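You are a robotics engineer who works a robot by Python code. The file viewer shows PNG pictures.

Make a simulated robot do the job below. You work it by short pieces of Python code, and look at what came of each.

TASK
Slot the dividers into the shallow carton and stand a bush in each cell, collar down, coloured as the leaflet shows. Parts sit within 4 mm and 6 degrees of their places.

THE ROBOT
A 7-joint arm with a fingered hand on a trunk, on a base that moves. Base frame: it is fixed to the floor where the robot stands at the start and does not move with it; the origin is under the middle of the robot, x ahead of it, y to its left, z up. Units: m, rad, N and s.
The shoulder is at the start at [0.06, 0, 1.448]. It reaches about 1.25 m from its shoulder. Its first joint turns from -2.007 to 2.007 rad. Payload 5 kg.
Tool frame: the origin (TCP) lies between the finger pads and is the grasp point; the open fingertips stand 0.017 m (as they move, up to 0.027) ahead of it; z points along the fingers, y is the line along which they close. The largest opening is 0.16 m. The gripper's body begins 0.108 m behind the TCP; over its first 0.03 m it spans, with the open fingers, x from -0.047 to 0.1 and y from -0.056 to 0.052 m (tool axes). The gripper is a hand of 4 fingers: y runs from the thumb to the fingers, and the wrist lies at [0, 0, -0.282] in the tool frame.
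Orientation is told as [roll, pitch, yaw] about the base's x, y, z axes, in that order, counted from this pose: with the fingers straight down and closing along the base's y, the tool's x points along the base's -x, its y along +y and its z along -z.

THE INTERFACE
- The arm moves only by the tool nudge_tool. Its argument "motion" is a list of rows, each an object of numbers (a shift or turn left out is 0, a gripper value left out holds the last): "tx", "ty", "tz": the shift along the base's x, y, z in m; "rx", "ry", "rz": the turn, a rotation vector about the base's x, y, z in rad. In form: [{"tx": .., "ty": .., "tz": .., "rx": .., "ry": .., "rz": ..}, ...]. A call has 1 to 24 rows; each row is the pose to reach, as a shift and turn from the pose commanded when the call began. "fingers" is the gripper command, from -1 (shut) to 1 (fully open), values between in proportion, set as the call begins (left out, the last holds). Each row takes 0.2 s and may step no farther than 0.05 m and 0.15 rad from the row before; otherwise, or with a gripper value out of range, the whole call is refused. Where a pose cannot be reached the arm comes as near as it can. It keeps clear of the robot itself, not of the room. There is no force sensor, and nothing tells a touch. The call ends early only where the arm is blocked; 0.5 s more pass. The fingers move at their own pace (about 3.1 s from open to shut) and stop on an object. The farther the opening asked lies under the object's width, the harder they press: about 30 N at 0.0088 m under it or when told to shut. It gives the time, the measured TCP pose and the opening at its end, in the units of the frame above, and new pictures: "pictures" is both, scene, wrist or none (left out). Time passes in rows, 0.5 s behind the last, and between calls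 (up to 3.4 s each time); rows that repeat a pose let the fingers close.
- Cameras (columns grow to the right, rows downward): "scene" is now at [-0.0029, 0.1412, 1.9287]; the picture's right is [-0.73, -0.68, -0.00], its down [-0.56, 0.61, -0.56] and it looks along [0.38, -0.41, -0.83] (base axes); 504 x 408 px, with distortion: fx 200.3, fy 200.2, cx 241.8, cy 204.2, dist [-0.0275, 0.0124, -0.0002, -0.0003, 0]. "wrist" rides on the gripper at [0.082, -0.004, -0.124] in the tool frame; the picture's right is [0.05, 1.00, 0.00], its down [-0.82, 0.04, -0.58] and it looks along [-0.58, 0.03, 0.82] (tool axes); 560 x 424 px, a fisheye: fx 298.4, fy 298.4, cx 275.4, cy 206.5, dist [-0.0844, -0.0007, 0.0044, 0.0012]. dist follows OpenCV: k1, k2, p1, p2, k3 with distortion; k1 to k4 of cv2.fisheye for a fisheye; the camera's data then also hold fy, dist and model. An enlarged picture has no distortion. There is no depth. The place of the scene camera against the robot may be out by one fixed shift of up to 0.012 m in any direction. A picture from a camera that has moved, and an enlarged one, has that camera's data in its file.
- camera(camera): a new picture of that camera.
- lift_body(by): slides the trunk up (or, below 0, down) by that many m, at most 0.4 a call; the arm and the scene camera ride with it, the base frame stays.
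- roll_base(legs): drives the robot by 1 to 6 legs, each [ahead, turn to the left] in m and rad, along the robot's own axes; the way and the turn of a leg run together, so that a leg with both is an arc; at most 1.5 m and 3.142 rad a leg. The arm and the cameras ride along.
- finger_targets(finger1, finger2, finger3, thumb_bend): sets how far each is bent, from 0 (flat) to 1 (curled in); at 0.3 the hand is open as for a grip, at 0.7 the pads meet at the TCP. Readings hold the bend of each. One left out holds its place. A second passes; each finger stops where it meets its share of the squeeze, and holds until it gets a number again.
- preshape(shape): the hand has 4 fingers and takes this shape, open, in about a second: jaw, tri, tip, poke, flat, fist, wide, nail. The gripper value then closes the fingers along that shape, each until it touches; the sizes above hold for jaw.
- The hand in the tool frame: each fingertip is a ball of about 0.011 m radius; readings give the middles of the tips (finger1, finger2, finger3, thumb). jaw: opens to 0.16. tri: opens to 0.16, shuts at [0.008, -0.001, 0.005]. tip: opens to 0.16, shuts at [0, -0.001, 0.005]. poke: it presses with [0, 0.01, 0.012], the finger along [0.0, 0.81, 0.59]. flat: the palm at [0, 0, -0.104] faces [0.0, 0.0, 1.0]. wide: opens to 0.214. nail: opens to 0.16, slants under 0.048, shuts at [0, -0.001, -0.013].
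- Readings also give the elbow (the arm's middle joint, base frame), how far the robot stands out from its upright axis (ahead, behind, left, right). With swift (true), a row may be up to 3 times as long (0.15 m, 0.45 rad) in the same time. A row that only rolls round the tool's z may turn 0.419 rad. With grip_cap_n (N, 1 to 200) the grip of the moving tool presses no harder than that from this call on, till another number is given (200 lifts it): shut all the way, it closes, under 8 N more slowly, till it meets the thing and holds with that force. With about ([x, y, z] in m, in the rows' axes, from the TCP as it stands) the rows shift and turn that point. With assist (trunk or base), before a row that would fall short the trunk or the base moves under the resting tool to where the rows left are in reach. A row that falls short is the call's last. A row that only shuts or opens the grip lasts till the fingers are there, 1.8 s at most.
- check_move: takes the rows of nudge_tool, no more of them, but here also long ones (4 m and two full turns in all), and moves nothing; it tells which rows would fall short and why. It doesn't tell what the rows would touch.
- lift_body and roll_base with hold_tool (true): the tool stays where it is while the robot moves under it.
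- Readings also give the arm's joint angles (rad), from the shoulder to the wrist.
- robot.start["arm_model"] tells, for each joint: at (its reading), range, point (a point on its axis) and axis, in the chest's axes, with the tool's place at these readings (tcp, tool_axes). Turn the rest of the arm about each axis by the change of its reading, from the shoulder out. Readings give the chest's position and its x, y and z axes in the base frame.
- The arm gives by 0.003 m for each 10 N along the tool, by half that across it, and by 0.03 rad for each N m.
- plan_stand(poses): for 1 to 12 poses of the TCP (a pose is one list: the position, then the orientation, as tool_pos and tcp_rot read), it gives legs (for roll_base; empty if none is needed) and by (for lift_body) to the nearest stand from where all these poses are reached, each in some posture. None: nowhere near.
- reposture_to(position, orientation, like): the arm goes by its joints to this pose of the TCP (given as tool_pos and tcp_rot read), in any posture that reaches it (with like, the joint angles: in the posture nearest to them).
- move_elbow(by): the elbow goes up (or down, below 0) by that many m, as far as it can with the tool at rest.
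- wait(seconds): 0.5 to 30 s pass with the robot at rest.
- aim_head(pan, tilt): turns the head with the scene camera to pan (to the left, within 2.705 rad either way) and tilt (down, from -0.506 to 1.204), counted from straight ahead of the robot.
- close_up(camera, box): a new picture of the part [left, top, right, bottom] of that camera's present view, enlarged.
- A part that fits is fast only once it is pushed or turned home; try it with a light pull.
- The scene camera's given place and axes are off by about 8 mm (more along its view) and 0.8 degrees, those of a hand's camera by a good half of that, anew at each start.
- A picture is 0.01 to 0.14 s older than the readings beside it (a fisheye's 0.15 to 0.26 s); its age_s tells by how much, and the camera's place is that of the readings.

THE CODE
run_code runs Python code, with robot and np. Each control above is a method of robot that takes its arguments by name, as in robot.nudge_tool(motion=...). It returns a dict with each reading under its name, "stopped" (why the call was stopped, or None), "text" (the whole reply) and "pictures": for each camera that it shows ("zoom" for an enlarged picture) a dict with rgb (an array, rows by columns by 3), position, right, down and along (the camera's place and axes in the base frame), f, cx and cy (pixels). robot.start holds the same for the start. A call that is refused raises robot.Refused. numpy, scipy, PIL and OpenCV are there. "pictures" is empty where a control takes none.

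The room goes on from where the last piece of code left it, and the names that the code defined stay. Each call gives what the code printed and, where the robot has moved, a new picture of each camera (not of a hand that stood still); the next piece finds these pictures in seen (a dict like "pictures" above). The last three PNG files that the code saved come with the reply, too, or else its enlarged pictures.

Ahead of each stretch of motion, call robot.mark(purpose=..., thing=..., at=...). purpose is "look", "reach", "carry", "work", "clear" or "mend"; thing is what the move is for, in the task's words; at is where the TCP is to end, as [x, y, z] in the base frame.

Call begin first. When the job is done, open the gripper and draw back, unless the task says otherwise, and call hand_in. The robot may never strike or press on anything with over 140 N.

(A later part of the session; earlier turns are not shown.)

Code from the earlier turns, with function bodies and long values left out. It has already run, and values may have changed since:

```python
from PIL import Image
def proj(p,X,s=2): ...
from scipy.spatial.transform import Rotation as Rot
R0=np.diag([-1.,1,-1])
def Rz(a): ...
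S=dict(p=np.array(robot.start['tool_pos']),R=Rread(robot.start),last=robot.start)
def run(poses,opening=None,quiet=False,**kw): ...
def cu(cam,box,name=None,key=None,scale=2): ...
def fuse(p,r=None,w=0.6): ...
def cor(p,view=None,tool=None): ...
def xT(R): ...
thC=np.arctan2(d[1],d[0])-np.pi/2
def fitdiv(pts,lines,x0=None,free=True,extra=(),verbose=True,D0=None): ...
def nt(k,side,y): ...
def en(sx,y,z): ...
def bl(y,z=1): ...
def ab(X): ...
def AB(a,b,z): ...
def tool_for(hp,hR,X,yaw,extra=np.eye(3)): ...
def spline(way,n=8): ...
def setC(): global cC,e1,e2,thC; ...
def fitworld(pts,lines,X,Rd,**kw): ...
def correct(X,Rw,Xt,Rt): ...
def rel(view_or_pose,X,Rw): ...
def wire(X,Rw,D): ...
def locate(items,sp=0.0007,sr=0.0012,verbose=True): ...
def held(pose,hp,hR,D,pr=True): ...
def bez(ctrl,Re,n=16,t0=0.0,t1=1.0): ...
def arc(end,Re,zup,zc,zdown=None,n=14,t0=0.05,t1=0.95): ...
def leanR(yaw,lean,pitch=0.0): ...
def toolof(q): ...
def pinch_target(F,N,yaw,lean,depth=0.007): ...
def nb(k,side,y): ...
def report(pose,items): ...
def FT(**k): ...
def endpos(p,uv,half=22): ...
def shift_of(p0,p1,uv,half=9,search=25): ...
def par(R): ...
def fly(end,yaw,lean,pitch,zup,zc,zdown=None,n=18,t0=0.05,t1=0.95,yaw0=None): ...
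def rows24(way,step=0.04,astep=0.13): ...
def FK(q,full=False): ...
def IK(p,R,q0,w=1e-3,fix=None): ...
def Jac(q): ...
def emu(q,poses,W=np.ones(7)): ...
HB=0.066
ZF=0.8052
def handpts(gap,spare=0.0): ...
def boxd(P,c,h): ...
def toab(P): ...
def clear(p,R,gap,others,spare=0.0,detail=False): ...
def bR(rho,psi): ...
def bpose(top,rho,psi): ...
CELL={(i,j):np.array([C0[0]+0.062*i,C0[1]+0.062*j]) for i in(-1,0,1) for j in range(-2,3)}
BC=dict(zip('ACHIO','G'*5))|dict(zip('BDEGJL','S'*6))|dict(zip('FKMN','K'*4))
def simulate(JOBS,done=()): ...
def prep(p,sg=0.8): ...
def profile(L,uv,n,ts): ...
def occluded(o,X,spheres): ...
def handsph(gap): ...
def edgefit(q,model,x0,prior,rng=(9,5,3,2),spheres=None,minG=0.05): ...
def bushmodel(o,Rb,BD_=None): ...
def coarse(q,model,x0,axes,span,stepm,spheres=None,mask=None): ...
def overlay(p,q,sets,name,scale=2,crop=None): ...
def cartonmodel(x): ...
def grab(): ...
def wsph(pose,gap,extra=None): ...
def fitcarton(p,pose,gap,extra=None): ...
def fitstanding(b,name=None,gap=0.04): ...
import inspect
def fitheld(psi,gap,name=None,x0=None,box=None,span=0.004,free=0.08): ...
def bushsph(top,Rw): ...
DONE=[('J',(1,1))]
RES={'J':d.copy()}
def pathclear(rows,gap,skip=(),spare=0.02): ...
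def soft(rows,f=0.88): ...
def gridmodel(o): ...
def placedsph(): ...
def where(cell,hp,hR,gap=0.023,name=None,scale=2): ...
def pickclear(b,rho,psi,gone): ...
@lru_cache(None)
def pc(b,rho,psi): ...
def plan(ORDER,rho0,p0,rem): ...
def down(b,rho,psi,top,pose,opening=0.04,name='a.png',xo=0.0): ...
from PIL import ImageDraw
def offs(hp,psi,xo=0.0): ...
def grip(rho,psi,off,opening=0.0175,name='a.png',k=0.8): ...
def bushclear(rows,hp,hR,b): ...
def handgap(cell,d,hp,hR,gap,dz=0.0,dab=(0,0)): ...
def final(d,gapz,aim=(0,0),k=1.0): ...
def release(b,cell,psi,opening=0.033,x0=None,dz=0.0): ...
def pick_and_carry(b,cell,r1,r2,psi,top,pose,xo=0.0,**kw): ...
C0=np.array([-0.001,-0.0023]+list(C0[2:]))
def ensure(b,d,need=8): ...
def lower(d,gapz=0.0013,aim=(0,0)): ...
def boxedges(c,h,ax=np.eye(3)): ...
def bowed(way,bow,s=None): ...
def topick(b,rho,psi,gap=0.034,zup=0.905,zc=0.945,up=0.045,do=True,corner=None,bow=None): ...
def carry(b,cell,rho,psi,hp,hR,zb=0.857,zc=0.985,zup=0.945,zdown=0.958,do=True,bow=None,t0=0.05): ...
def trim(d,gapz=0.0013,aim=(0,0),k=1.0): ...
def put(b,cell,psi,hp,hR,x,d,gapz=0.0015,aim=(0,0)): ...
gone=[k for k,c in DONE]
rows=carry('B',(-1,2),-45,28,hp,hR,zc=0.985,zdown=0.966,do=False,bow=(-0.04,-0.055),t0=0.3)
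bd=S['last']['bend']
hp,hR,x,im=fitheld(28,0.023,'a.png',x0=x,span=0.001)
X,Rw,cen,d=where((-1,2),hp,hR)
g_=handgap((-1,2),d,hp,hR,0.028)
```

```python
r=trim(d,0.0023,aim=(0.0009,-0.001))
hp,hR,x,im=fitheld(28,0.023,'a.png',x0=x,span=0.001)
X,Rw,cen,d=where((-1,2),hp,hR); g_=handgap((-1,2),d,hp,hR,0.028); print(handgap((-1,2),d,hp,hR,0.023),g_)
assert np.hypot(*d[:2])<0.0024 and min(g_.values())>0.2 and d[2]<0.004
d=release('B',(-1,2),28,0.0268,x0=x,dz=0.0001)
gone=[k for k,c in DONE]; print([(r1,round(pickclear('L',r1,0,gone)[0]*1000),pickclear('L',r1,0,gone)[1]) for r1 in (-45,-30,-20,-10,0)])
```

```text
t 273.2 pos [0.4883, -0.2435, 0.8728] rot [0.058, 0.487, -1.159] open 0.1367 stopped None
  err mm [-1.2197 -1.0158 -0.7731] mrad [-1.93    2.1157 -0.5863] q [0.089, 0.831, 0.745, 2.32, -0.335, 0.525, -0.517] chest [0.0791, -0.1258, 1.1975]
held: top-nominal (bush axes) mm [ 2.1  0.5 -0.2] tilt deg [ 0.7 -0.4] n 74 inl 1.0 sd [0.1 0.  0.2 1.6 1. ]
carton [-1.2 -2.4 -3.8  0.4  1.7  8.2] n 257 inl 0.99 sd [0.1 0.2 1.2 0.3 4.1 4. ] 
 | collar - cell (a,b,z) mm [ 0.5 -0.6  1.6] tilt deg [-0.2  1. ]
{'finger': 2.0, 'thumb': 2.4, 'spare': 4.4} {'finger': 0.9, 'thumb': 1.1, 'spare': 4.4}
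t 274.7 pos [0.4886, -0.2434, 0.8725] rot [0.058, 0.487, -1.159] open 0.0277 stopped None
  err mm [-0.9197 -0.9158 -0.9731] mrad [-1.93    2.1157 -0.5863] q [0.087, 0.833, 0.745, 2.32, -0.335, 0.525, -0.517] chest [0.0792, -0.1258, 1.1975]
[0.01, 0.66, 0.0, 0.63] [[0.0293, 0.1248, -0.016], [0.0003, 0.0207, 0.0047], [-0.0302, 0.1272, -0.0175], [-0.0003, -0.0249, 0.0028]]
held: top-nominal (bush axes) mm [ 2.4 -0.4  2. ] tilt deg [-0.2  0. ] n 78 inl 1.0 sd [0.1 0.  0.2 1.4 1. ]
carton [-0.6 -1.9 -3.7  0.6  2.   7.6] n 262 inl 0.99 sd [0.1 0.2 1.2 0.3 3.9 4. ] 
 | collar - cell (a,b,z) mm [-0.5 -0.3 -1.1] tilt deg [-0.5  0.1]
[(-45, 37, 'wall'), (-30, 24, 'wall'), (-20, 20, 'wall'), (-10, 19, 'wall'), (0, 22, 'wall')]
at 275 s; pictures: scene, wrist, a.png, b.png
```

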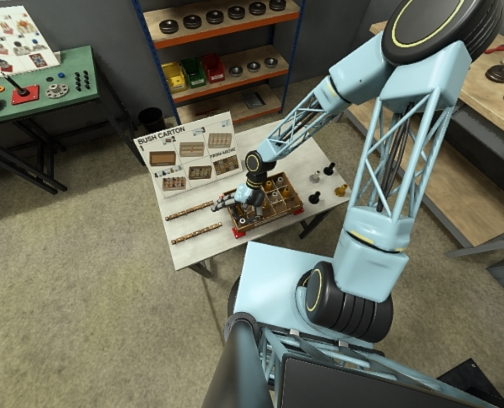

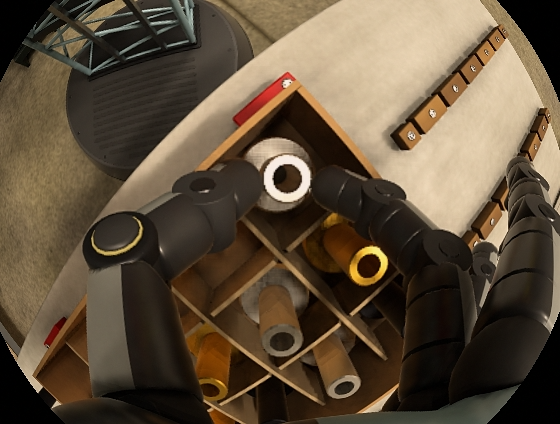

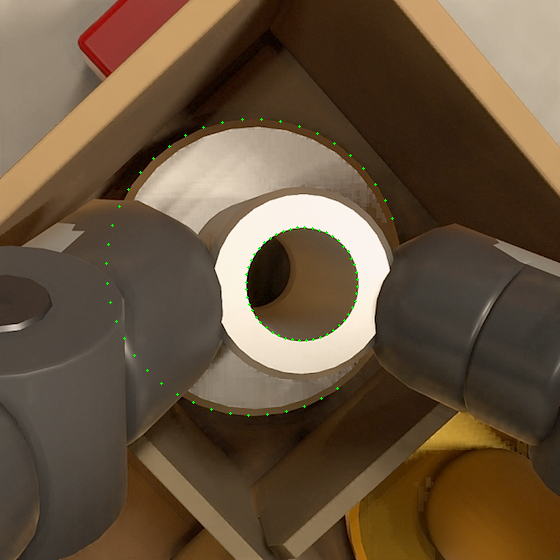

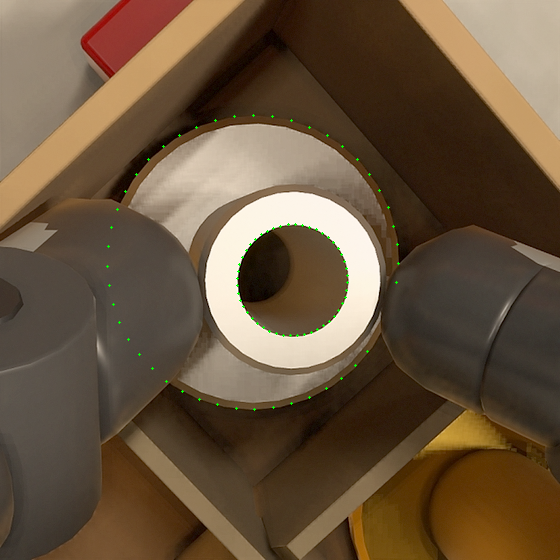

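```python
seq=[('L',(-1,-1)),('O',(-1,1)),('K',(-1,0))]
for n,(b,cell) in enumerate(seq):
    oth=[np.r_[CELL[c],ZF+HB] for k,c in DONE+seq[:n]]
    for sp in (0.02,0.06):
        s=''
        for r2 in (-20,-15,-10,-5,0,5,10,15,20):
            p,R=bpose(AB(*CELL[cell],ZF+HB-0.001),r2,0); dd=clear(p,R,0.032,oth,sp,True); s+=' %d:w%.0f b%.0f'%(r2,dd['wall']*1000,dd['bush']*1000)
        print(b,cell,sp,s)
r=topick('L',-25,0,gap=0.03,corner=(-1,2),zup=0.91,zc=0.95)
top,pose,info,im=fitstanding('L','a.png',0.03)
```

```text
L (-1, -1) 0.02  -20:w3 b10 -15:w6 b8 -10:w9 b8 -5:w6 b11 0:w2 b16 5:w4 b25 10:w10 b34 15:w8 b32 20:w5 b29
L (-1, -1) 0.06  -20:w3 b8 -15:w6 b5 -10:w9 b5 -5:w2 b8 0:w-2 b14 5:w0 b23 10:w8 b32 15:w8 b32 20:w5 b29
O (-1, 1) 0.02  -20:w3 b9 -15:w6 b8 -10:w9 b7 -5:w12 b6 0:w15 b6 5:w15 b6 10:w11 b7 15:w8 b8 20:w5 b9
O (-1, 1) 0.06  -20:w-0 b9 -15:w3 b8 -10:w7 b7 -5:w11 b6 0:w13 b6 5:w12 b6 10:w11 b7 15:w8 b8 20:w5 b9
K (-1, 0) 0.02  -20:w3 b7 -15:w6 b6 -10:w9 b5 -5:w6 b4 0:w2 b4 5:w4 b4 10:w10 b5 15:w8 b6 20:w5 b7
K (-1, 0) 0.06  -20:w3 b4 -15:w6 b4 -10:w9 b4 -5:w2 b4 0:w-2 b4 5:w0 b4 10:w8 b4 15:w8 b4 20:w5 b4
16 rows; clear {'wall': 20.2, 'div': 43.7, 'leaf': 170.4, 'gus': 212.9, 'bush': 23.8} q end [ 0.63  0.75  0.7   2.02 -0.71  0.64 -1.21] max|q7| 1.21 min q4 2.02
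t 278.4 pos [0.3995, -0.6818, 0.9115] rot [0.062, 0.001, -0.834] open 0.0305 stopped None
  err mm [-2.3884 -2.2186  0.3315] mrad [ 1.3544 -0.0064  2.5662] q [0.634, 0.759, 0.703, 2.019, -0.717, 0.639, -1.206] chest [0.0792, -0.1259, 1.1975]
L seen minus stored mm [0.9 0.1 1.6] n 108 inl 0.95
at 278 s; pictures: scene, wrist, a.png
```

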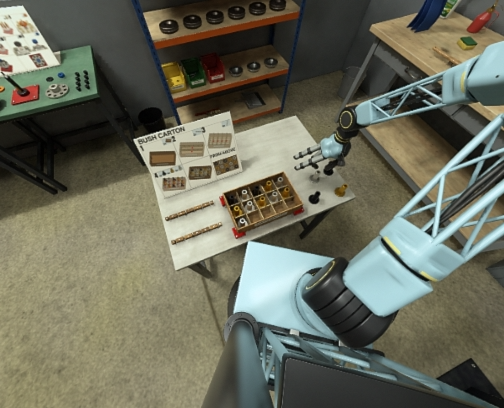

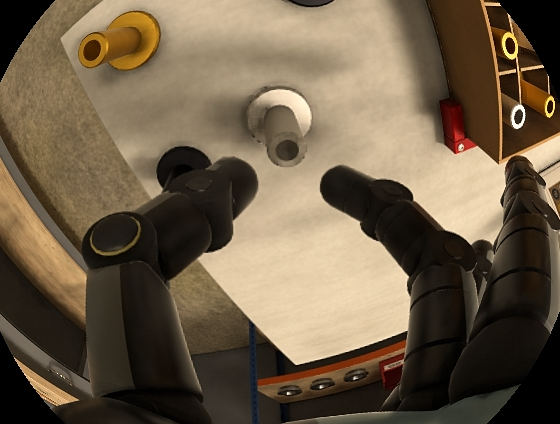

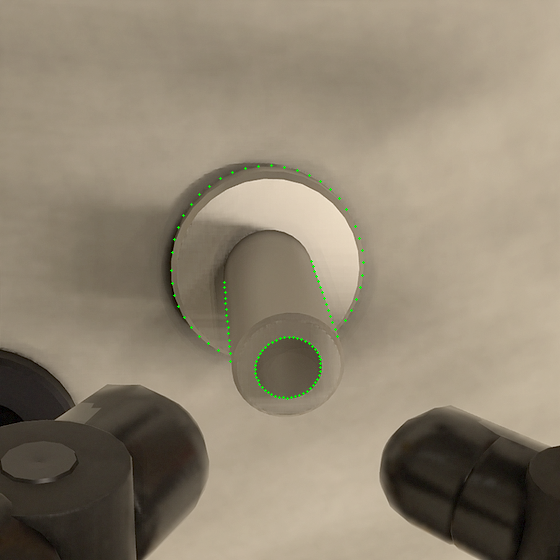

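```python
hp,hR,x,d=pick_and_carry('L',(-1,-1),-25,12,0,top,pose,zc=0.985,zdown=0.964)
bd=S['last']['bend']
for sp in (0.0,max(bd[0],bd[2])): print(sp,pathclear([(S['p']-Rz(thC)@d+[0,0,0.001],S['R'])],0.031,('L',),sp))
```

```text
t 279.6 pos [0.4043, -0.6793, 0.8667] rot [0.062, 0.001, -0.843] open 0.0399 stopped None
  err mm [-0.559  -2.0278 -1.8602] mrad [ 1.6983  0.9589 -2.8678] q [0.572, 0.82, 0.632, 2.011, -0.768, 0.576, -1.152] chest [0.0791, -0.1259, 1.1975]
held: top-nominal (bush axes) mm [ 2.2 -1.6  0.2] tilt deg [-0.1 -0.5] n 106 inl 0.97 sd [0.2 0.  0.2 1.2 1.8]
t 280.9 pos [0.4045, -0.6778, 0.867] rot [0.062, 0.001, -0.841] open 0.0223 stopped None
  err mm [ 1.8062 -0.9746 -2.5808] mrad [ 1.6973  0.9606 -0.8678] q [0.574, 0.817, 0.632, 2.016, -0.768, 0.574, -1.154] chest [0.0791, -0.126, 1.1975]
[0.1, 0.66, 0.09, 0.65]
t 281.8 tips [[0.0301, 0.126, -0.016], [0.0002, 0.0191, 0.0047], [-0.0301, 0.127, -0.0165], [-0.0004, -0.0224, 0.0028]] [0.0, 0.66, 0.0, 0.65] None
tips apart 0.0415
held: top-nominal (bush axes) mm [0.7 1.  0.6] tilt deg [ 0.1 -0.5] n 92 inl 0.97 sd [0.2 0.  0.3 1.3 2.1]
14 rows; hand {'wall': 34.0, 'div': 56.5, 'leaf': 246.9, 'gus': 287.3, 'bush': 53.0} collar (19.5, 7.5) q end [ 0.43  0.56  0.82  2.48 -0.9   0.45 -1.21] max|q7| 1.35
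t 285.1 pos [0.4169, -0.4127, 0.9219] rot [0.063, 0.002, -0.192] open 0.1364 stopped None
  err mm [-1.0801  0.2518 -0.7538] mrad [ 2.259   1.5995 -1.2071] q [0.426, 0.562, 0.82, 2.482, -0.904, 0.447, -1.206] chest [0.0809, -0.1255, 1.1973]
[0.0, 0.66, 0.0, 0.65]
held: top-nominal (bush axes) mm [0.4 1.3 1.1] tilt deg [ 1.2 -0.4] n 99 inl 1.0 sd [0.2 0.  0.2 1.  1.9]
carton [-0.8 -2.8 -2.   0.1 -0.1  5.6] n 364 inl 0.95 sd [0.1 0.2 1.4 0.3 3.1 2.7] 
 | collar - cell (a,b,z) mm [ 4.  -1.1 50. ] tilt deg [-0.8  1. ]
0.0 {'wall': np.float64(12.5), 'div': np.float64(7.3), 'leaf': np.float64(269.2), 'gus': np.float64(311.4), 'bush': np.float64(35.5)}
0.0 {'wall': np.float64(12.5), 'div': np.float64(7.3), 'leaf': np.float64(269.2), 'gus': np.float64(311.4), 'bush': np.float64(35.5)}
at 285 s; pictures: scene, wrist, b.png, a.png
```

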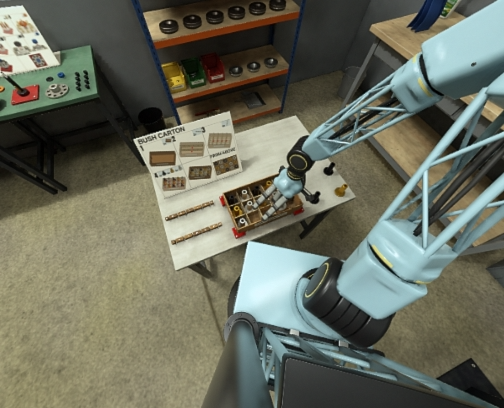

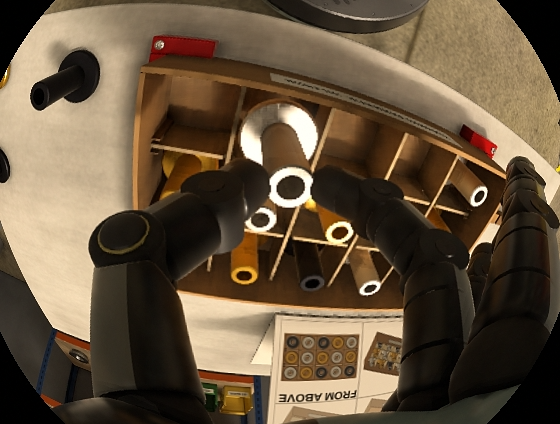

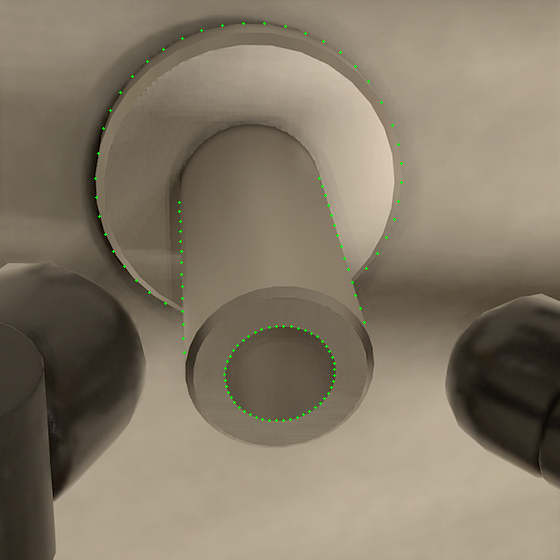

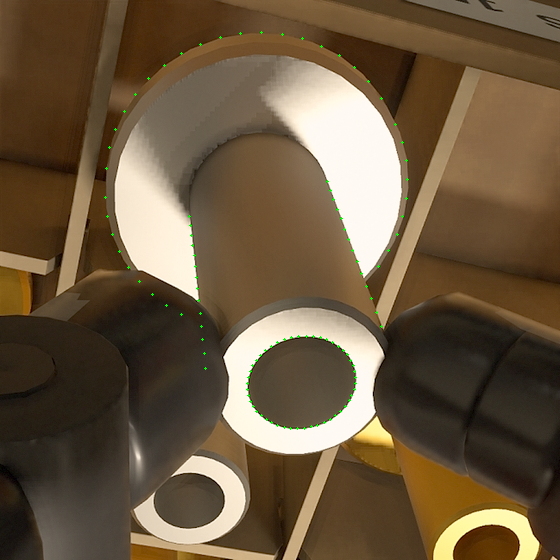

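```python
hp,hR,x,d=put('L',(-1,-1),0,hp,hR,x,d,gapz=0.002,aim=(-0.0004,0.0003))
```

```text
t 286.8 pos [0.4144, -0.4111, 0.8731] rot [0.063, 0.002, -0.192] open 0.1364 stopped None
  err mm [-0.1061 -1.1923 -1.5747] mrad [ 2.259   1.5995 -1.2071] q [0.264, 0.635, 0.623, 2.484, -1.108, 0.337, -1.023] chest [0.0799, -0.1268, 1.1973]
held: top-nominal (bush axes) mm [0.4 1.3 1.1] tilt deg [ 1.2 -0.2] n 81 inl 0.99 sd [0.2 0.  0.3 1.1 2.5]
moved in the pinch mm 0.0
carton [-1.9 -3.2 -1.   0.1 -1.7  8.7] n 302 inl 0.95 sd [0.2 0.2 1.7 0.2 3.  2.2] 
 | collar - cell (a,b,z) mm [1.6 0.1 0.8] tilt deg [-0.8  1. ]
{'finger': 12.9, 'thumb': 25.0, 'spare': 12.4}
at 287 s; pictures: scene, wrist, a.png
```

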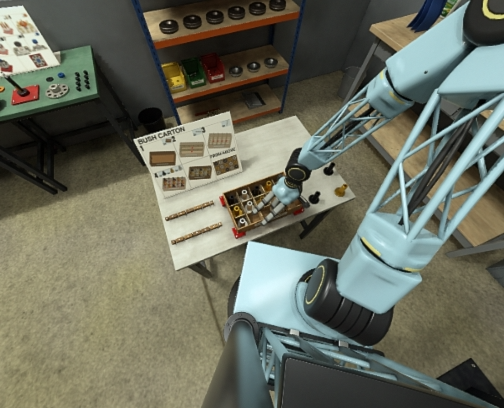

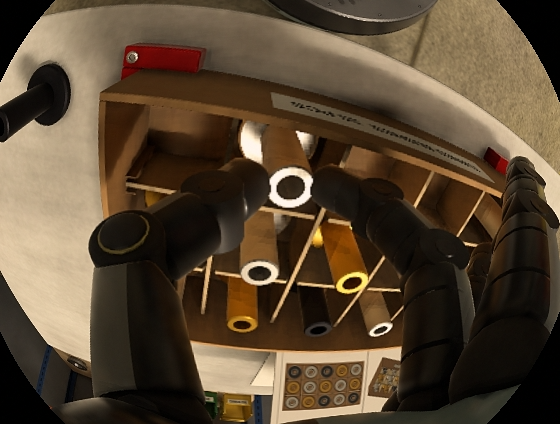

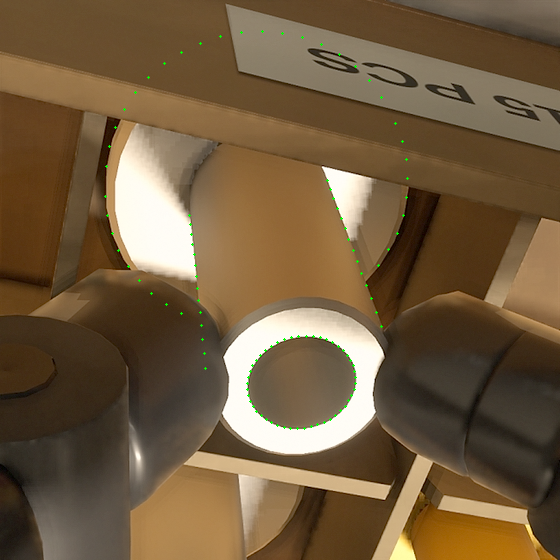

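```python
d=release('L',(-1,-1),0,0.032,x0=x)
assert np.hypot(*d[:2])<0.0028 and abs(d[2])<0.0025
gone=[k for k,c in DONE]; print([(r1,round(pickclear('O',r1,0,gone)[0]*1000),pickclear('O',r1,0,gone)[1]) for r1 in (-10,-5,0,5,10,20,25,30)])
rows=topick('O',0,0,zup=0.91,zc=0.95,do=False)
```

```text
t 288.2 pos [0.4142, -0.4108, 0.8733] rot [0.063, 0.002, -0.192] open 0.0316 stopped None
  err mm [-0.3061 -0.8923 -1.3747] mrad [ 2.259   1.5995 -1.2071] q [0.262, 0.634, 0.621, 2.484, -1.11, 0.337, -1.021] chest [0.0799, -0.1267, 1.1973]
[0.01, 0.62, 0.0, 0.62] [[0.0304, 0.1249, -0.0152], [0.0003, 0.0259, 0.0057], [-0.031, 0.1259, -0.0158], [0.0002, -0.029, 0.0037]]
held: top-nominal (bush axes) mm [0.5 1.2 2.1] tilt deg [-0.1 -0.3] n 93 inl 0.99 sd [0.2 0.  0.3 1.1 2.1]
carton [-1.9  0.5 -1.7  0.2 -2.2  9. ] n 304 inl 0.92 sd [0.2 0.2 1.8 0.2 3.1 2.2] 
 | collar - cell (a,b,z) mm [ 1.2 -2.2 -0.2] tilt deg [-0.7 -0.3]
[(-10, 13, 'bush'), (-5, 18, 'bush'), (0, 11, 'bush'), (5, 6, 'bush'), (10, 5, 'bush'), (20, 14, 'bush'), (25, 22, 'bush'), (30, 31, 'bush')]
12 rows; clear {'wall': 18.9, 'div': 31.1, 'leaf': 277.4, 'gus': 318.9, 'bush': 13.4} q end [ 0.94  0.78  0.8   2.07 -0.82  0.7  -1.78] max|q7| 1.78 min q4 2.07
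at 288 s; pictures: scene, wrist, b.png
```

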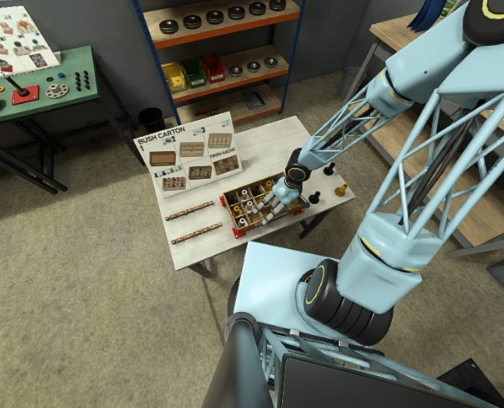

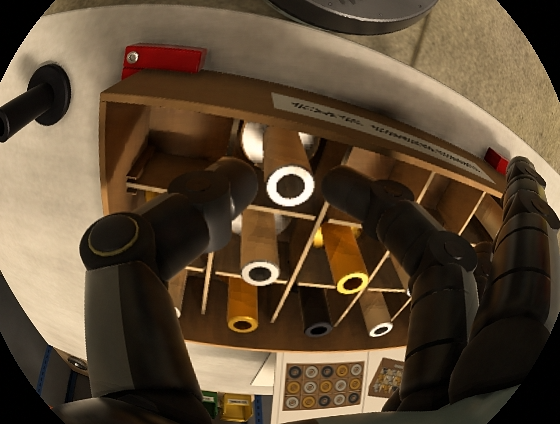

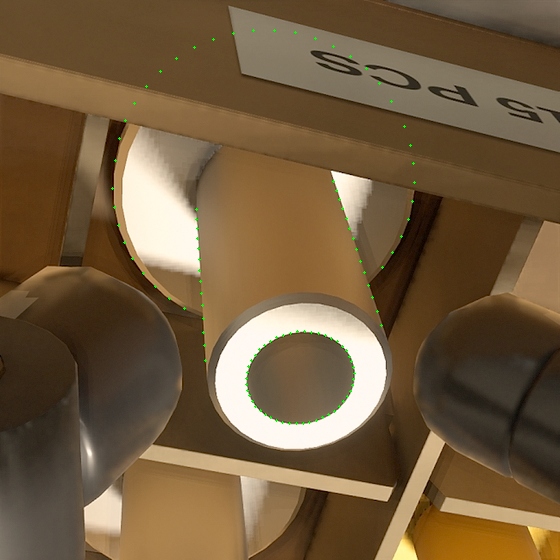

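```python
r=topick('O',-5,0,zup=0.91,zc=0.95)
top,pose,info,im=fitstanding('O','a.png',0.032); print(S['last']['elbow'])
```

```text
12 rows; clear {'wall': 18.9, 'div': 31.1, 'leaf': 277.4, 'gus': 318.9, 'bush': 13.4} q end [ 0.93  0.77  0.78  2.07 -0.8   0.68 -1.71] max|q7| 1.71 min q4 2.07
t 291.0 pos [0.2646, -0.7079, 0.9085] rot [0.062, 0.001, -0.484] open 0.0319 stopped None
  err mm [-0.2715 -1.6609 -2.662 ] mrad [1.2747 0.4578 3.5003] q [0.927, 0.775, 0.775, 2.066, -0.798, 0.684, -1.71] chest [0.0791, -0.1252, 1.1974]
O seen minus stored mm [-0.1  0.5  0.3] n 112 inl 0.94
[0.0088, -0.5342, 1.535]
at 291 s; pictures: scene, wrist, a.png
```

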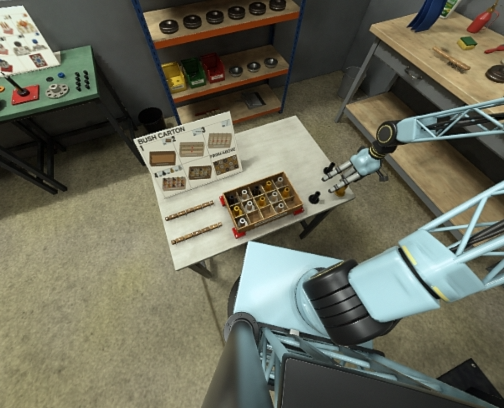

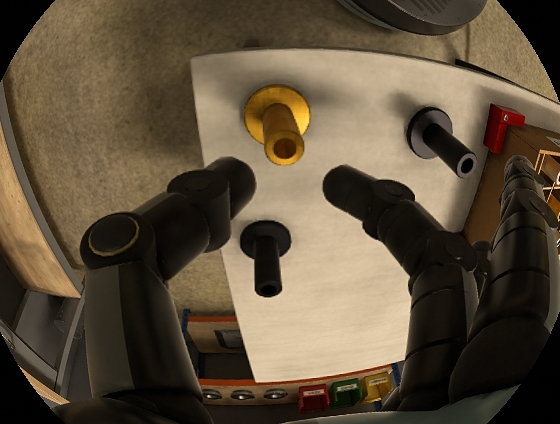

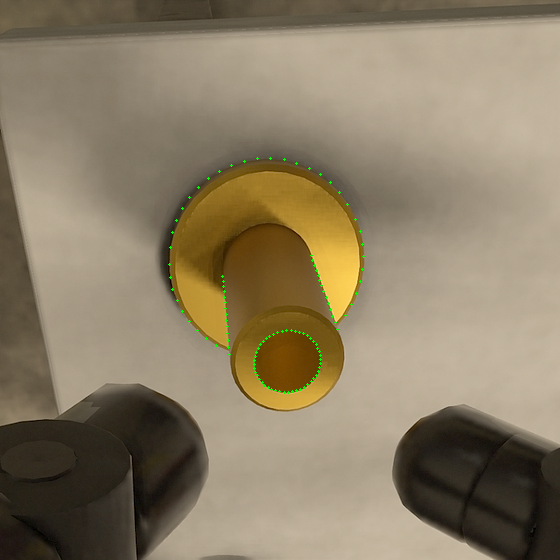

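```python
src=inspect.getsource(where).replace('[I[0],I[1]],0.0035','[I[0],I[1]],0.0015'); exec(src)
hp,hR,x,d=pick_and_carry('O',(-1,1),-5,5,0,top,pose,zc=0.985,zdown=0.964)
bd=S['last']['bend']
for sp in (0.0,max(bd[0],bd[2])): print(sp,pathclear([(S['p']-Rz(thC)@d+[0,0,0.001],S['R'])],0.031,('O',),sp))
```

```text
t 292.1 pos [0.2641, -0.7054, 0.8677] rot [0.063, 0.002, -0.495] open 0.039 stopped None
  err mm [-0.3264 -1.7774 -2.0541] mrad [ 4.2433  2.0676 -3.943 ] q [0.876, 0.824, 0.7, 2.072, -0.859, 0.616, -1.655] chest [0.0792, -0.1252, 1.1974]
held: top-nominal (bush axes) mm [-0.8  0.1  1.4] tilt deg [ 0.  -0.3] n 111 inl 0.92 sd [0.1 0.  0.2 1.  1.6]
t 294.2 pos [0.2657, -0.7048, 0.8681] rot [0.063, 0.001, -0.493] open 0.0219 stopped None
  err mm [ 0.6655 -0.9672 -1.7491] mrad [ 3.7688  1.1905 -1.9416] q [0.874, 0.824, 0.702, 2.07, -0.857, 0.618, -1.655] chest [0.0792, -0.1251, 1.1974]
[0.24, 0.67, 0.24, 0.64]
t 295.2 tips [[0.0301, 0.1218, -0.0116], [-0.0007, 0.0178, 0.0063], [-0.03, 0.122, -0.0128], [0.0003, -0.023, 0.0037]] [0.05, 0.67, 0.04, 0.64] None
tips apart 0.0408
held: top-nominal (bush axes) mm [0.4 0.1 1.2] tilt deg [ 0.  -0.3] n 99 inl 0.93 sd [0.2 0.  0.2 1.  1.9]
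19 rows; hand {'wall': 42.0, 'div': 57.1, 'leaf': 271.5, 'gus': 312.9, 'bush': 37.5} collar (20.0, 7.4) q end [ 0.04  0.5   0.74  2.53 -0.86  0.35 -0.8 ] max|q7| 1.75
t 299.3 pos [0.4661, -0.2999, 0.9205] rot [0.061, 0.0, -0.308] open 0.1355 stopped None
  err mm [-0.3228 -1.9162 -2.7115] mrad [-0.0824  0.0264  4.9679] q [0.103, 0.539, 0.808, 2.524, -0.969, 0.391, -0.703] chest [0.0795, -0.1251, 1.1976]
[0.02, 0.66, 0.0, 0.65]
held: top-nominal (bush axes) mm [0.1 0.4 1.7] tilt deg [-0.2 -0.4] n 100 inl 0.97 sd [0.2 0.  0.3 1.  1.9]
carton [-1.1 -4.6  2.2 -1.8  9.4  5.1] n 473 inl 0.98 sd [0.1 0.2 1.1 0.2 2.  2.3] 
 | collar - cell (a,b,z) mm [ 5.7  0.5 49.6] tilt deg [-0.6  0.3]
0.0 {'wall': np.float64(15.3), 'div': np.float64(8.2), 'leaf': np.float64(256.7), 'gus': np.float64(301.0), 'bush': np.float64(11.0)}
0.02 {'wall': np.float64(15.3), 'div': np.float64(8.2), 'leaf': np.float64(255.8), 'gus': np.float64(301.0), 'bush': np.float64(11.0)}
at 299 s; pictures: scene, wrist, b.png, a.png
```

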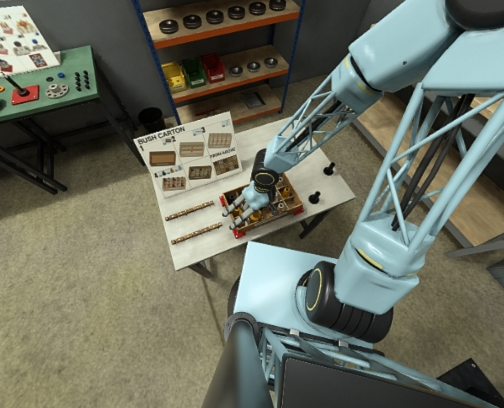

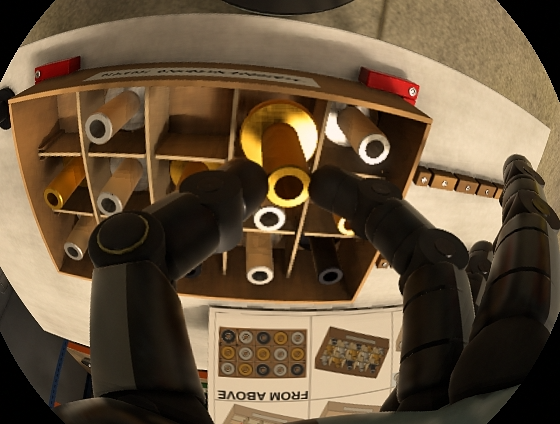

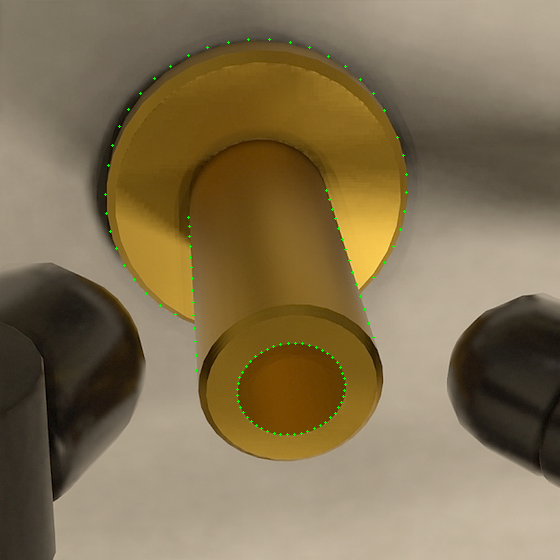

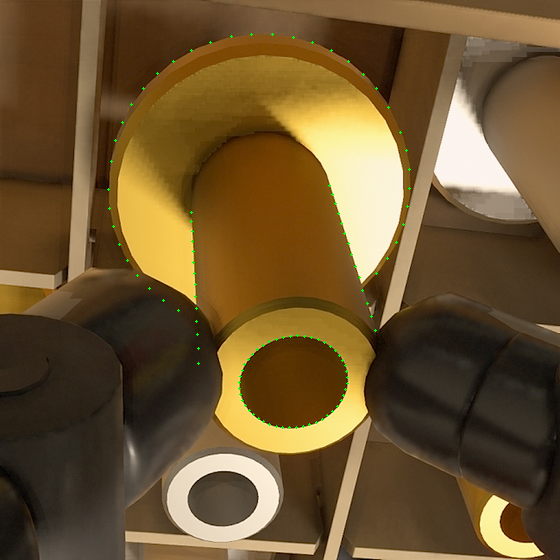

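```python
hp,hR,x,d=put('O',(-1,1),0,hp,hR,x,d,gapz=0.002,aim=(-0.0003,0.0))
```

```text
t 300.8 pos [0.4594, -0.2969, 0.8742] rot [0.064, 0.001, -0.309] open 0.1355 stopped None
  err mm [-1.3277 -0.7598 -1.3908] mrad [3.0797 0.0605 3.9664] q [-0.106, 0.595, 0.562, 2.534, -1.208, 0.258, -0.478] chest [0.0794, -0.125, 1.1977]
held: top-nominal (bush axes) mm [0.  0.4 1.8] tilt deg [-0.  -0.1] n 81 inl 0.98 sd [0.2 0.  0.3 1.2 2.5]
moved in the pinch mm 0.1
carton [-1.5 -3.3  1.4 -1.   6.9  5.4] n 383 inl 0.98 sd [0.1 0.2 1.3 0.2 1.8 2.1] 
 | collar - cell (a,b,z) mm [-0.9 -0.7  2.7] tilt deg [-0.4  0.2]
{'finger': 15.9, 'thumb': 19.0, 'spare': 16.7}
at 301 s; pictures: scene, wrist, a.png
```

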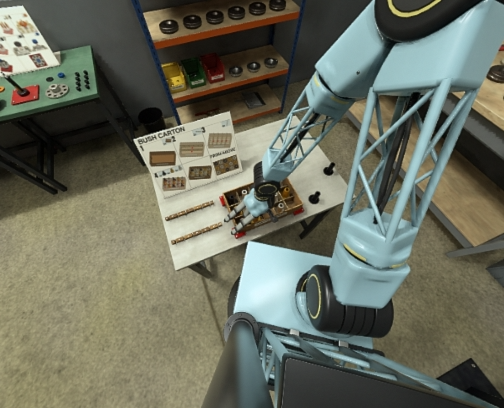

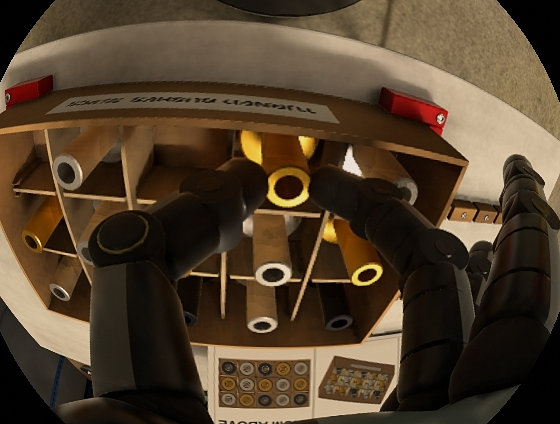

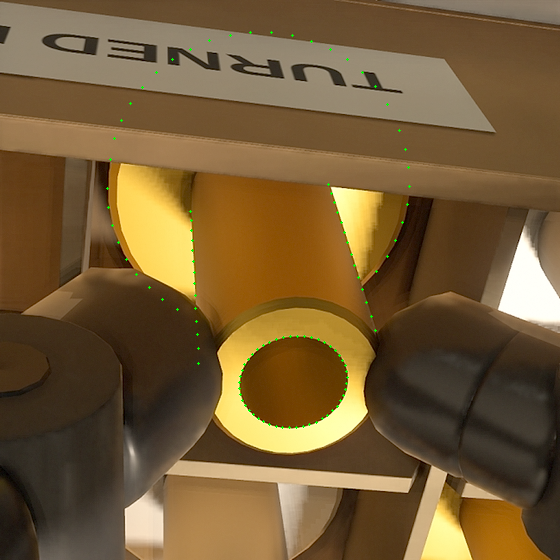

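```python
d=release('O',(-1,1),0,0.032,x0=x,dz=0.0008)
assert np.hypot(*d[:2])<0.0028 and abs(d[2])<0.0025
gone=[k for k,c in DONE]; print(pickclear('K',10,0,gone))
r=topick('K',10,0,zup=0.912,zc=0.95)
top,pose,info,im=fitstanding('K','a.png',0.032)
```

```text
t 302.5 pos [0.4615, -0.2978, 0.8734] rot [0.062, 0.0, -0.309] open 0.032 stopped None
  err mm [ 0.7723 -1.6598 -1.3908] mrad [ 0.8697 -0.2795  3.9679] q [-0.108, 0.597, 0.559, 2.532, -1.211, 0.258, -0.476] chest [0.0795, -0.1249, 1.1977]
[0.02, 0.62, 0.01, 0.62] [[0.0301, 0.1231, -0.0122], [-0.0002, 0.0251, 0.0063], [-0.0296, 0.1259, -0.0156], [0.0008, -0.028, 0.0043]]
held: top-nominal (bush axes) mm [0.6 1.  3.1] tilt deg [-0.1 -0.3] n 94 inl 0.99 sd [0.2 0.  0.3 1.2 1.8]
carton [-0.9 -2.7  1.7 -0.3  6.   7.6] n 408 inl 0.94 sd [0.1 0.2 1.3 0.2 1.7 2. ] 
 | collar - cell (a,b,z) mm [-0.1 -1.2 -0.2] tilt deg [-0.7  0.2]
(np.float64(0.05360992538809302), 'bush')
16 rows; clear {'wall': 19.9, 'div': 31.0, 'leaf': 249.5, 'gus': 300.3, 'bush': 14.0} q end [ 0.78  0.94  0.87  1.8  -0.86  0.89 -1.85] max|q7| 1.85 min q4 1.8
t 306.1 pos [0.3749, -0.7738, 0.9108] rot [0.059, 0.004, -0.229] open 0.0326 stopped None
  err mm [-2.1685 -3.0271 -0.3803] mrad [-1.1312  4.3674 -3.2944] q [0.731, 0.902, 0.792, 1.796, -0.784, 0.85, -1.901] chest [0.0793, -0.1249, 1.1971]
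K seen minus stored mm [0.4 0.7 2.1] n 109 inl 0.95
at 306 s; pictures: scene, wrist, b.png, a.png
```

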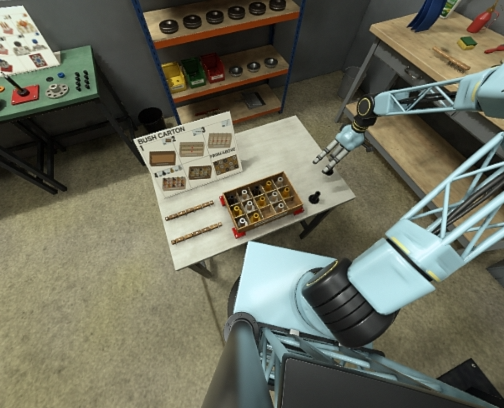

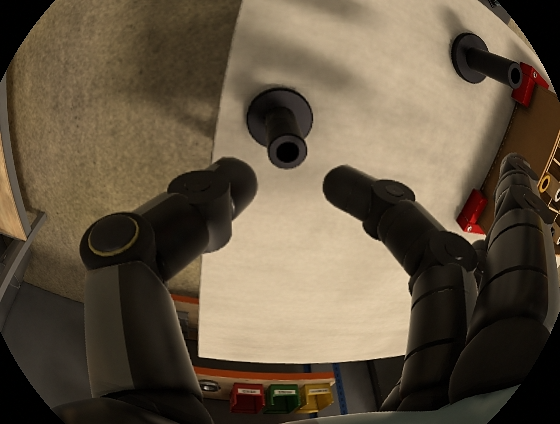

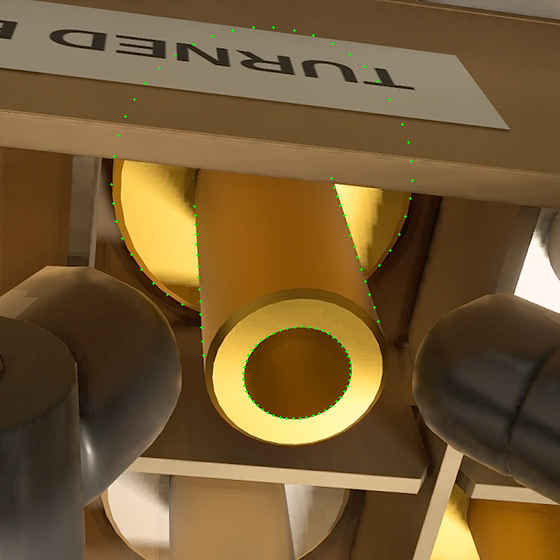

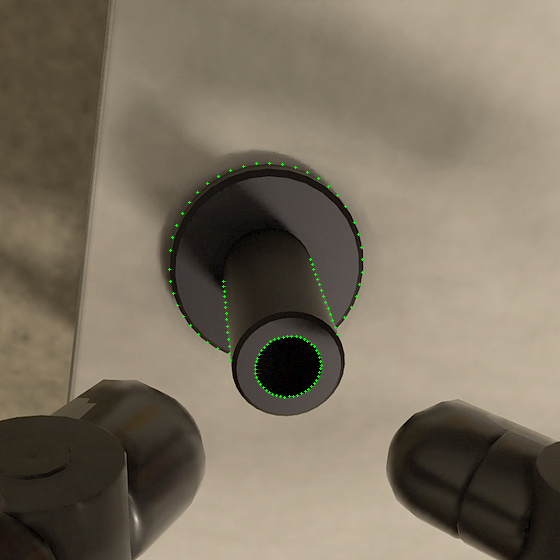

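```python
hp,hR,x,d=pick_and_carry('K',(-1,0),10,13,0,top,pose,zc=0.985,zdown=0.964)
bd=S['last']['bend']
for sp in (0.0,max(bd[0],bd[2])): print(sp,pathclear([(S['p']-Rz(thC)@d+[0,0,0.001],S['R'])],0.031,('K',),sp))
```

```text
t 307.2 pos [0.3792, -0.7691, 0.8672] rot [0.066, -0.001, -0.222] open 0.0412 stopped None
  err mm [ 0.3677 -1.9763 -2.2348] mrad [3.5259 2.0096 0.4742] q [0.702, 0.956, 0.747, 1.796, -0.822, 0.794, -1.881] chest [0.0794, -0.1253, 1.1971]
held: top-nominal (bush axes) mm [ 2.1 -1.9  2.6] tilt deg [ 0.2 -0.2] n 109 inl 0.97 sd [0.1 0.  0.2 1.  1.5]
t 308.5 pos [0.3787, -0.7691, 0.8673] rot [0.066, -0.001, -0.222] open 0.0231 stopped None
  err mm [ 1.8315 -0.8322 -1.2375] mrad [3.5259 2.0096 0.4742] q [0.705, 0.956, 0.747, 1.798, -0.822, 0.792, -1.885] chest [0.0793, -0.1251, 1.197]
[0.08, 0.67, 0.06, 0.64]
t 309.4 tips [[0.0305, 0.1187, -0.0098], [0.0001, 0.0179, 0.005], [-0.0293, 0.1251, -0.0159], [-0.0002, -0.0227, 0.0036]] [0.06, 0.67, 0.0, 0.64] None
tips apart 0.0406
held: top-nominal (bush axes) mm [0.1 0.2 0.3] tilt deg [ 0.2 -0.2] n 98 inl 0.96 sd [0.2 0.  0.3 1.  1.9]
18 rows; hand {'wall': 39.6, 'div': 56.2, 'leaf': 273.4, 'gus': 314.0, 'bush': 43.0} collar (19.5, 7.5) q end [ 0.22  0.51  0.76  2.51 -0.86  0.39 -1.11] max|q7| 1.93
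t 313.3 pos [0.4418, -0.3557, 0.9207] rot [0.06, 0.003, -0.173] open 0.1322 stopped None
  err mm [-0.2445 -0.8336 -1.6689] mrad [-0.5534  3.1423  0.3432] q [0.239, 0.536, 0.784, 2.513, -0.906, 0.401, -1.056] chest [0.0794, -0.1248, 1.1975]
[0.05, 0.67, 0.0, 0.64]
held: top-nominal (bush axes) mm [-0.2  0.2  0.6] tilt deg [ 0.1 -0.1] n 97 inl 0.99 sd [0.2 0.  0.2 1.  1.9]
carton [ 0.  -3.5  2.6 -1.3  8.2 -0.5] n 430 inl 0.97 sd [0.1 0.2 1.2 0.2 2.3 2.4] 
 | collar - cell (a,b,z) mm [ 2.9  0.5 50.9] tilt deg [0.1 0.7]
0.0 {'wall': np.float64(11.9), 'div': np.float64(6.1), 'leaf': np.float64(259.8), 'gus': np.float64(299.4), 'bush': np.float64(8.1)}
0.05 {'wall': np.float64(11.9), 'div': np.float64(6.1), 'leaf': np.float64(259.8), 'gus': np.float64(299.4), 'bush': np.float64(8.1)}
at 313 s; pictures: scene, wrist, b.png, a.png
```

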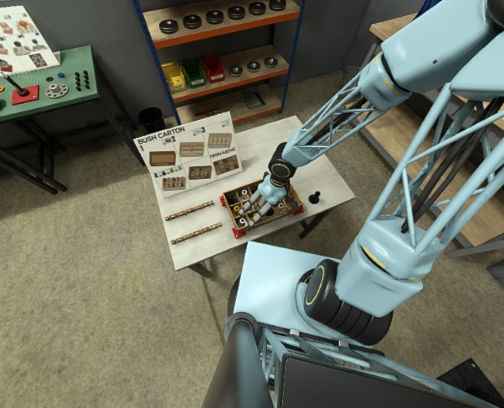

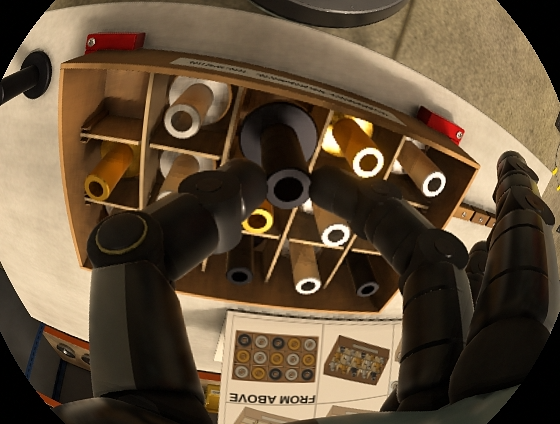

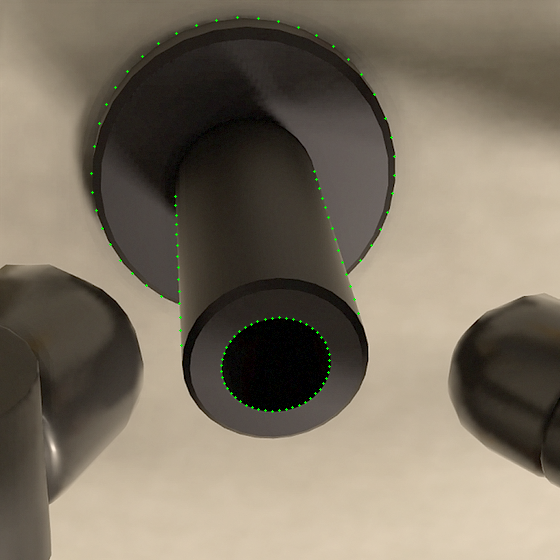

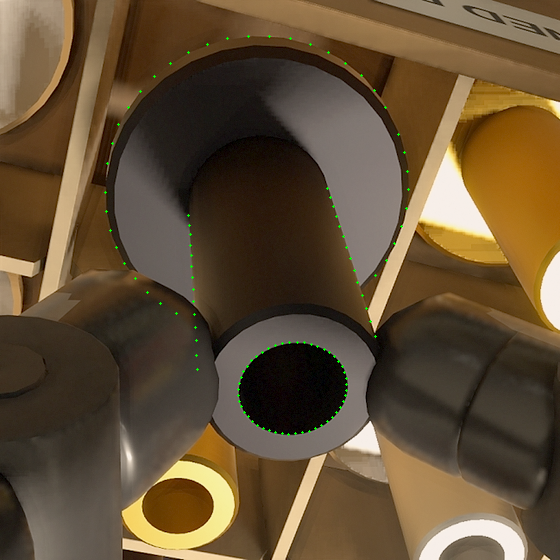

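```python
def survey(gap=0.023,held=None,name=None,only=None):
    pr=grab(); pose=fuse(pr); q=cor(pr,tool=pose); Rt=pose[1]@R0
    ex=bushsph(pose[0]+Rt@held[0],Rt@held[1]) if held is not None else (np.zeros((0,3)),np.zeros(0))
    e2=placedsph(); hs=wsph(pose,gap,ex); sph=(np.vstack([hs[0],e2[0]]),np.r_[hs[1],e2[1]]); m=gridmodel(q['position'])
    x0=np.array([C0[0],C0[1],0,0,0,0]); I=np.eye(6); x=coarse(q,m,x0,[I[0],I[1]],0.0015,0.0005,sph)
    x,info=edgefit(q,m,x,lambda y:np.r_[(y[:2]-x0[:2])/0.003,y[2]/0.005,y[3]/0.001,y[4:]/0.003],rng=(2,1.5,1.5),spheres=sph)
    print('carton',np.round(x*1000,1),'n',info['n'],'inl',round(info['inl'],2))
    Rc=Rot.from_rotvec(Rz(thC)@np.array([x[4],x[5],0])).as_matrix()@Rz(thC+x[2]); O_=AB(x[0],x[1],0.8773+x[3])
    ang=np.linspace(0,2*np.pi,40,endpoint=False); cs=np.stack([np.cos(ang),np.sin(ang),0*ang],1); tn=np.stack([-np.sin(ang),np.cos(ang),0*ang],1); out={}; tiles=[]
    for b,c in DONE:
        if only and b not in only: continue
        c0=np.array([c[0]*0.062,c[1]*0.062,ZF+HB-0.8773])
        def mm(y): return O_+(np.vstack([cs*0.0069,cs*0.0108])+c0+[y[0],y[1],y[2]])@Rc.T,np.vstack([tn,tn])@Rc.T,np.r_[np.full(40,2.),np.full(40,0.4)]
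        X=mm(np.zeros(3))[0]; vis=~occluded(q['position'],X,hs); u,v=proj(q,X[:40].mean(0),1)[0]
        oc=Rc.T@(q['position']-O_); Q=oc+(c0-oc)*(oc[2]/(oc[2]-c0[2]))
        if vis.mean()<0.6 or not(25<u<535 and 25<v<399) or abs(Q[0])>0.085 or abs(Q[1])>0.147: continue
        u=float(np.clip(u,47,513)); v=float(np.clip(v,47,377)); p=cu('wrist',[u-47,v-47,u+47,v+47]); qq=cor(p,tool=pose)
        y=coarse(qq,mm,np.zeros(3),[np.eye(3)[0],np.eye(3)[1]],0.005,0.0004,hs)
        y,inf=edgefit(qq,mm,y,lambda y:np.r_[y[:2]/0.01,y[2]/0.0001],rng=(5,3),spheres=hs)
        out[b]=y[:2]; print(b,c,BC[b],'off mm',np.round(y[:2]*1000,1),'|%.1f|'%(np.hypot(*y[:2])*1000),'n',inf['n'],'inl',round(inf['inl'],2),'at release',np.round(RES[b][:2]*1000,1))
        im=overlay(p,qq,[(qq,mm(y)[0],'lime')],None,1); uu,vv=proj(qq,mm(y)[0][:40].mean(0),1)[0]; im=im.crop([int(uu-130),int(vv-130),int(uu+130),int(vv+130)]); ImageDraw.Draw(im).text((4,4),b,fill='cyan'); tiles.append(im)
    if name and tiles:
        sheet=Image.new('RGB',(260*5,260*((len(tiles)+4)//5)))
        for i,t in enumerate(tiles): sheet.paste(t,(260*(i%5),260*(i//5)))
        sheet.save(name)
    return out
SV=[survey(0.023,(hp,hR),'a.png')]
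```

```text
carton [ 0.  -3.5  2.6 -1.3  8.3 -0.6] n 430 inl 0.97
J (1, 1) S off mm [3.1 1.4] |3.4| n 80 inl 0.96 at release [ 1.9 -0.8]
F (1, 0) K off mm [2.7 0.5] |2.8| n 80 inl 0.9 at release [ 1.2 -0.3]
G (0, 1) S off mm [2.1 1.5] |2.6| n 70 inl 0.97 at release [0.6 0. ]
M (1, 2) K off mm [0.3 2. ] |2.1| n 80 inl 1.0 at release [-0.5  0.2]
C (0, -2) G off mm [ 1.8 -1.9] |2.7| n 78 inl 0.55 at release [ 0.7 -1.4]
B (-1, 2) S off mm [-0.6  1.1] |1.3| n 80 inl 1.0 at release [-0.5 -0.3]
L (-1, -1) S off mm [0.3 0.3] |0.5| n 80 inl 0.34 at release [ 1.2 -2.2]
O (-1, 1) G off mm [-1.  -0.5] |1.1| n 76 inl 0.8 at release [-0.1 -1.2]
at 313 s; pictures: a.png
```

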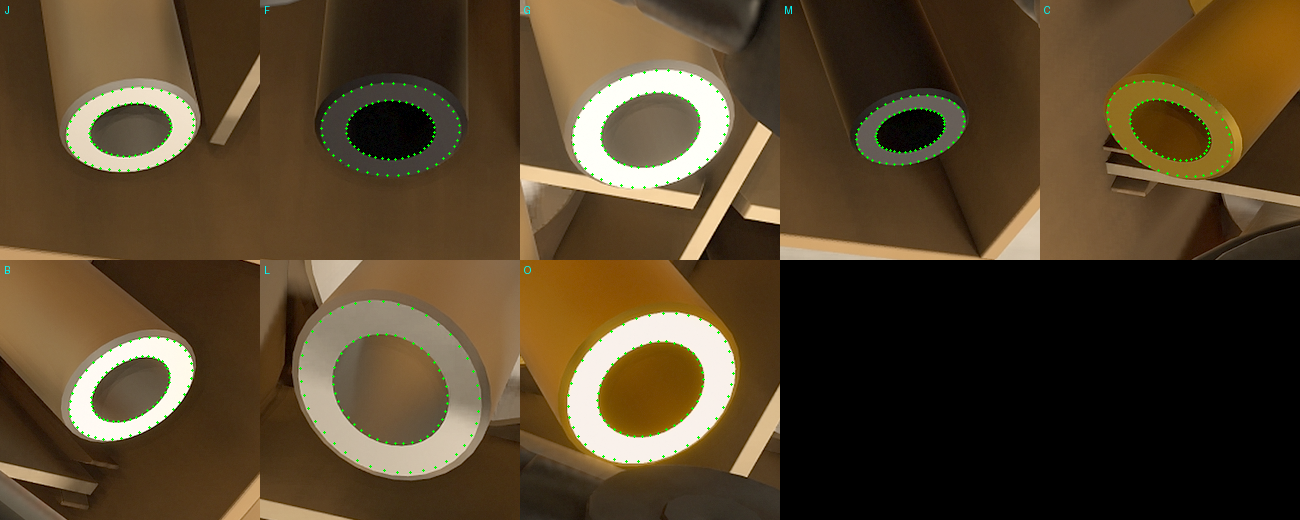

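```python
hp,hR,x,d=put('K',(-1,0),0,hp,hR,x,d,gapz=0.002,aim=(-0.0002,0.0004))
```

```text
t 314.7 pos [0.4388, -0.3546, 0.8725] rot [0.062, 0.004, -0.174] open 0.1322 stopped None
  err mm [-0.3701 -0.8463 -0.9522] mrad [ 1.5909  3.782  -0.6603] q [0.047, 0.604, 0.555, 2.513, -1.115, 0.279, -0.867] chest [0.0795, -0.125, 1.1975]
held: top-nominal (bush axes) mm [-0.1  0.2  0.4] tilt deg [0.1 0.1] n 84 inl 0.98 sd [0.2 0.  0.3 1.1 2.1]
moved in the pinch mm 0.2
carton [-1.2 -2.2 -0.  -1.5  3.8  1.5] n 410 inl 0.96 sd [0.1 0.2 1.2 0.2 2.1 2.3] 
 | collar - cell (a,b,z) mm [ 0.9 -1.4  3.1] tilt deg [0.2 0.4]
{'finger': 12.4, 'thumb': 24.6, 'spare': 15.6}
at 315 s; pictures: scene, wrist, a.png
```

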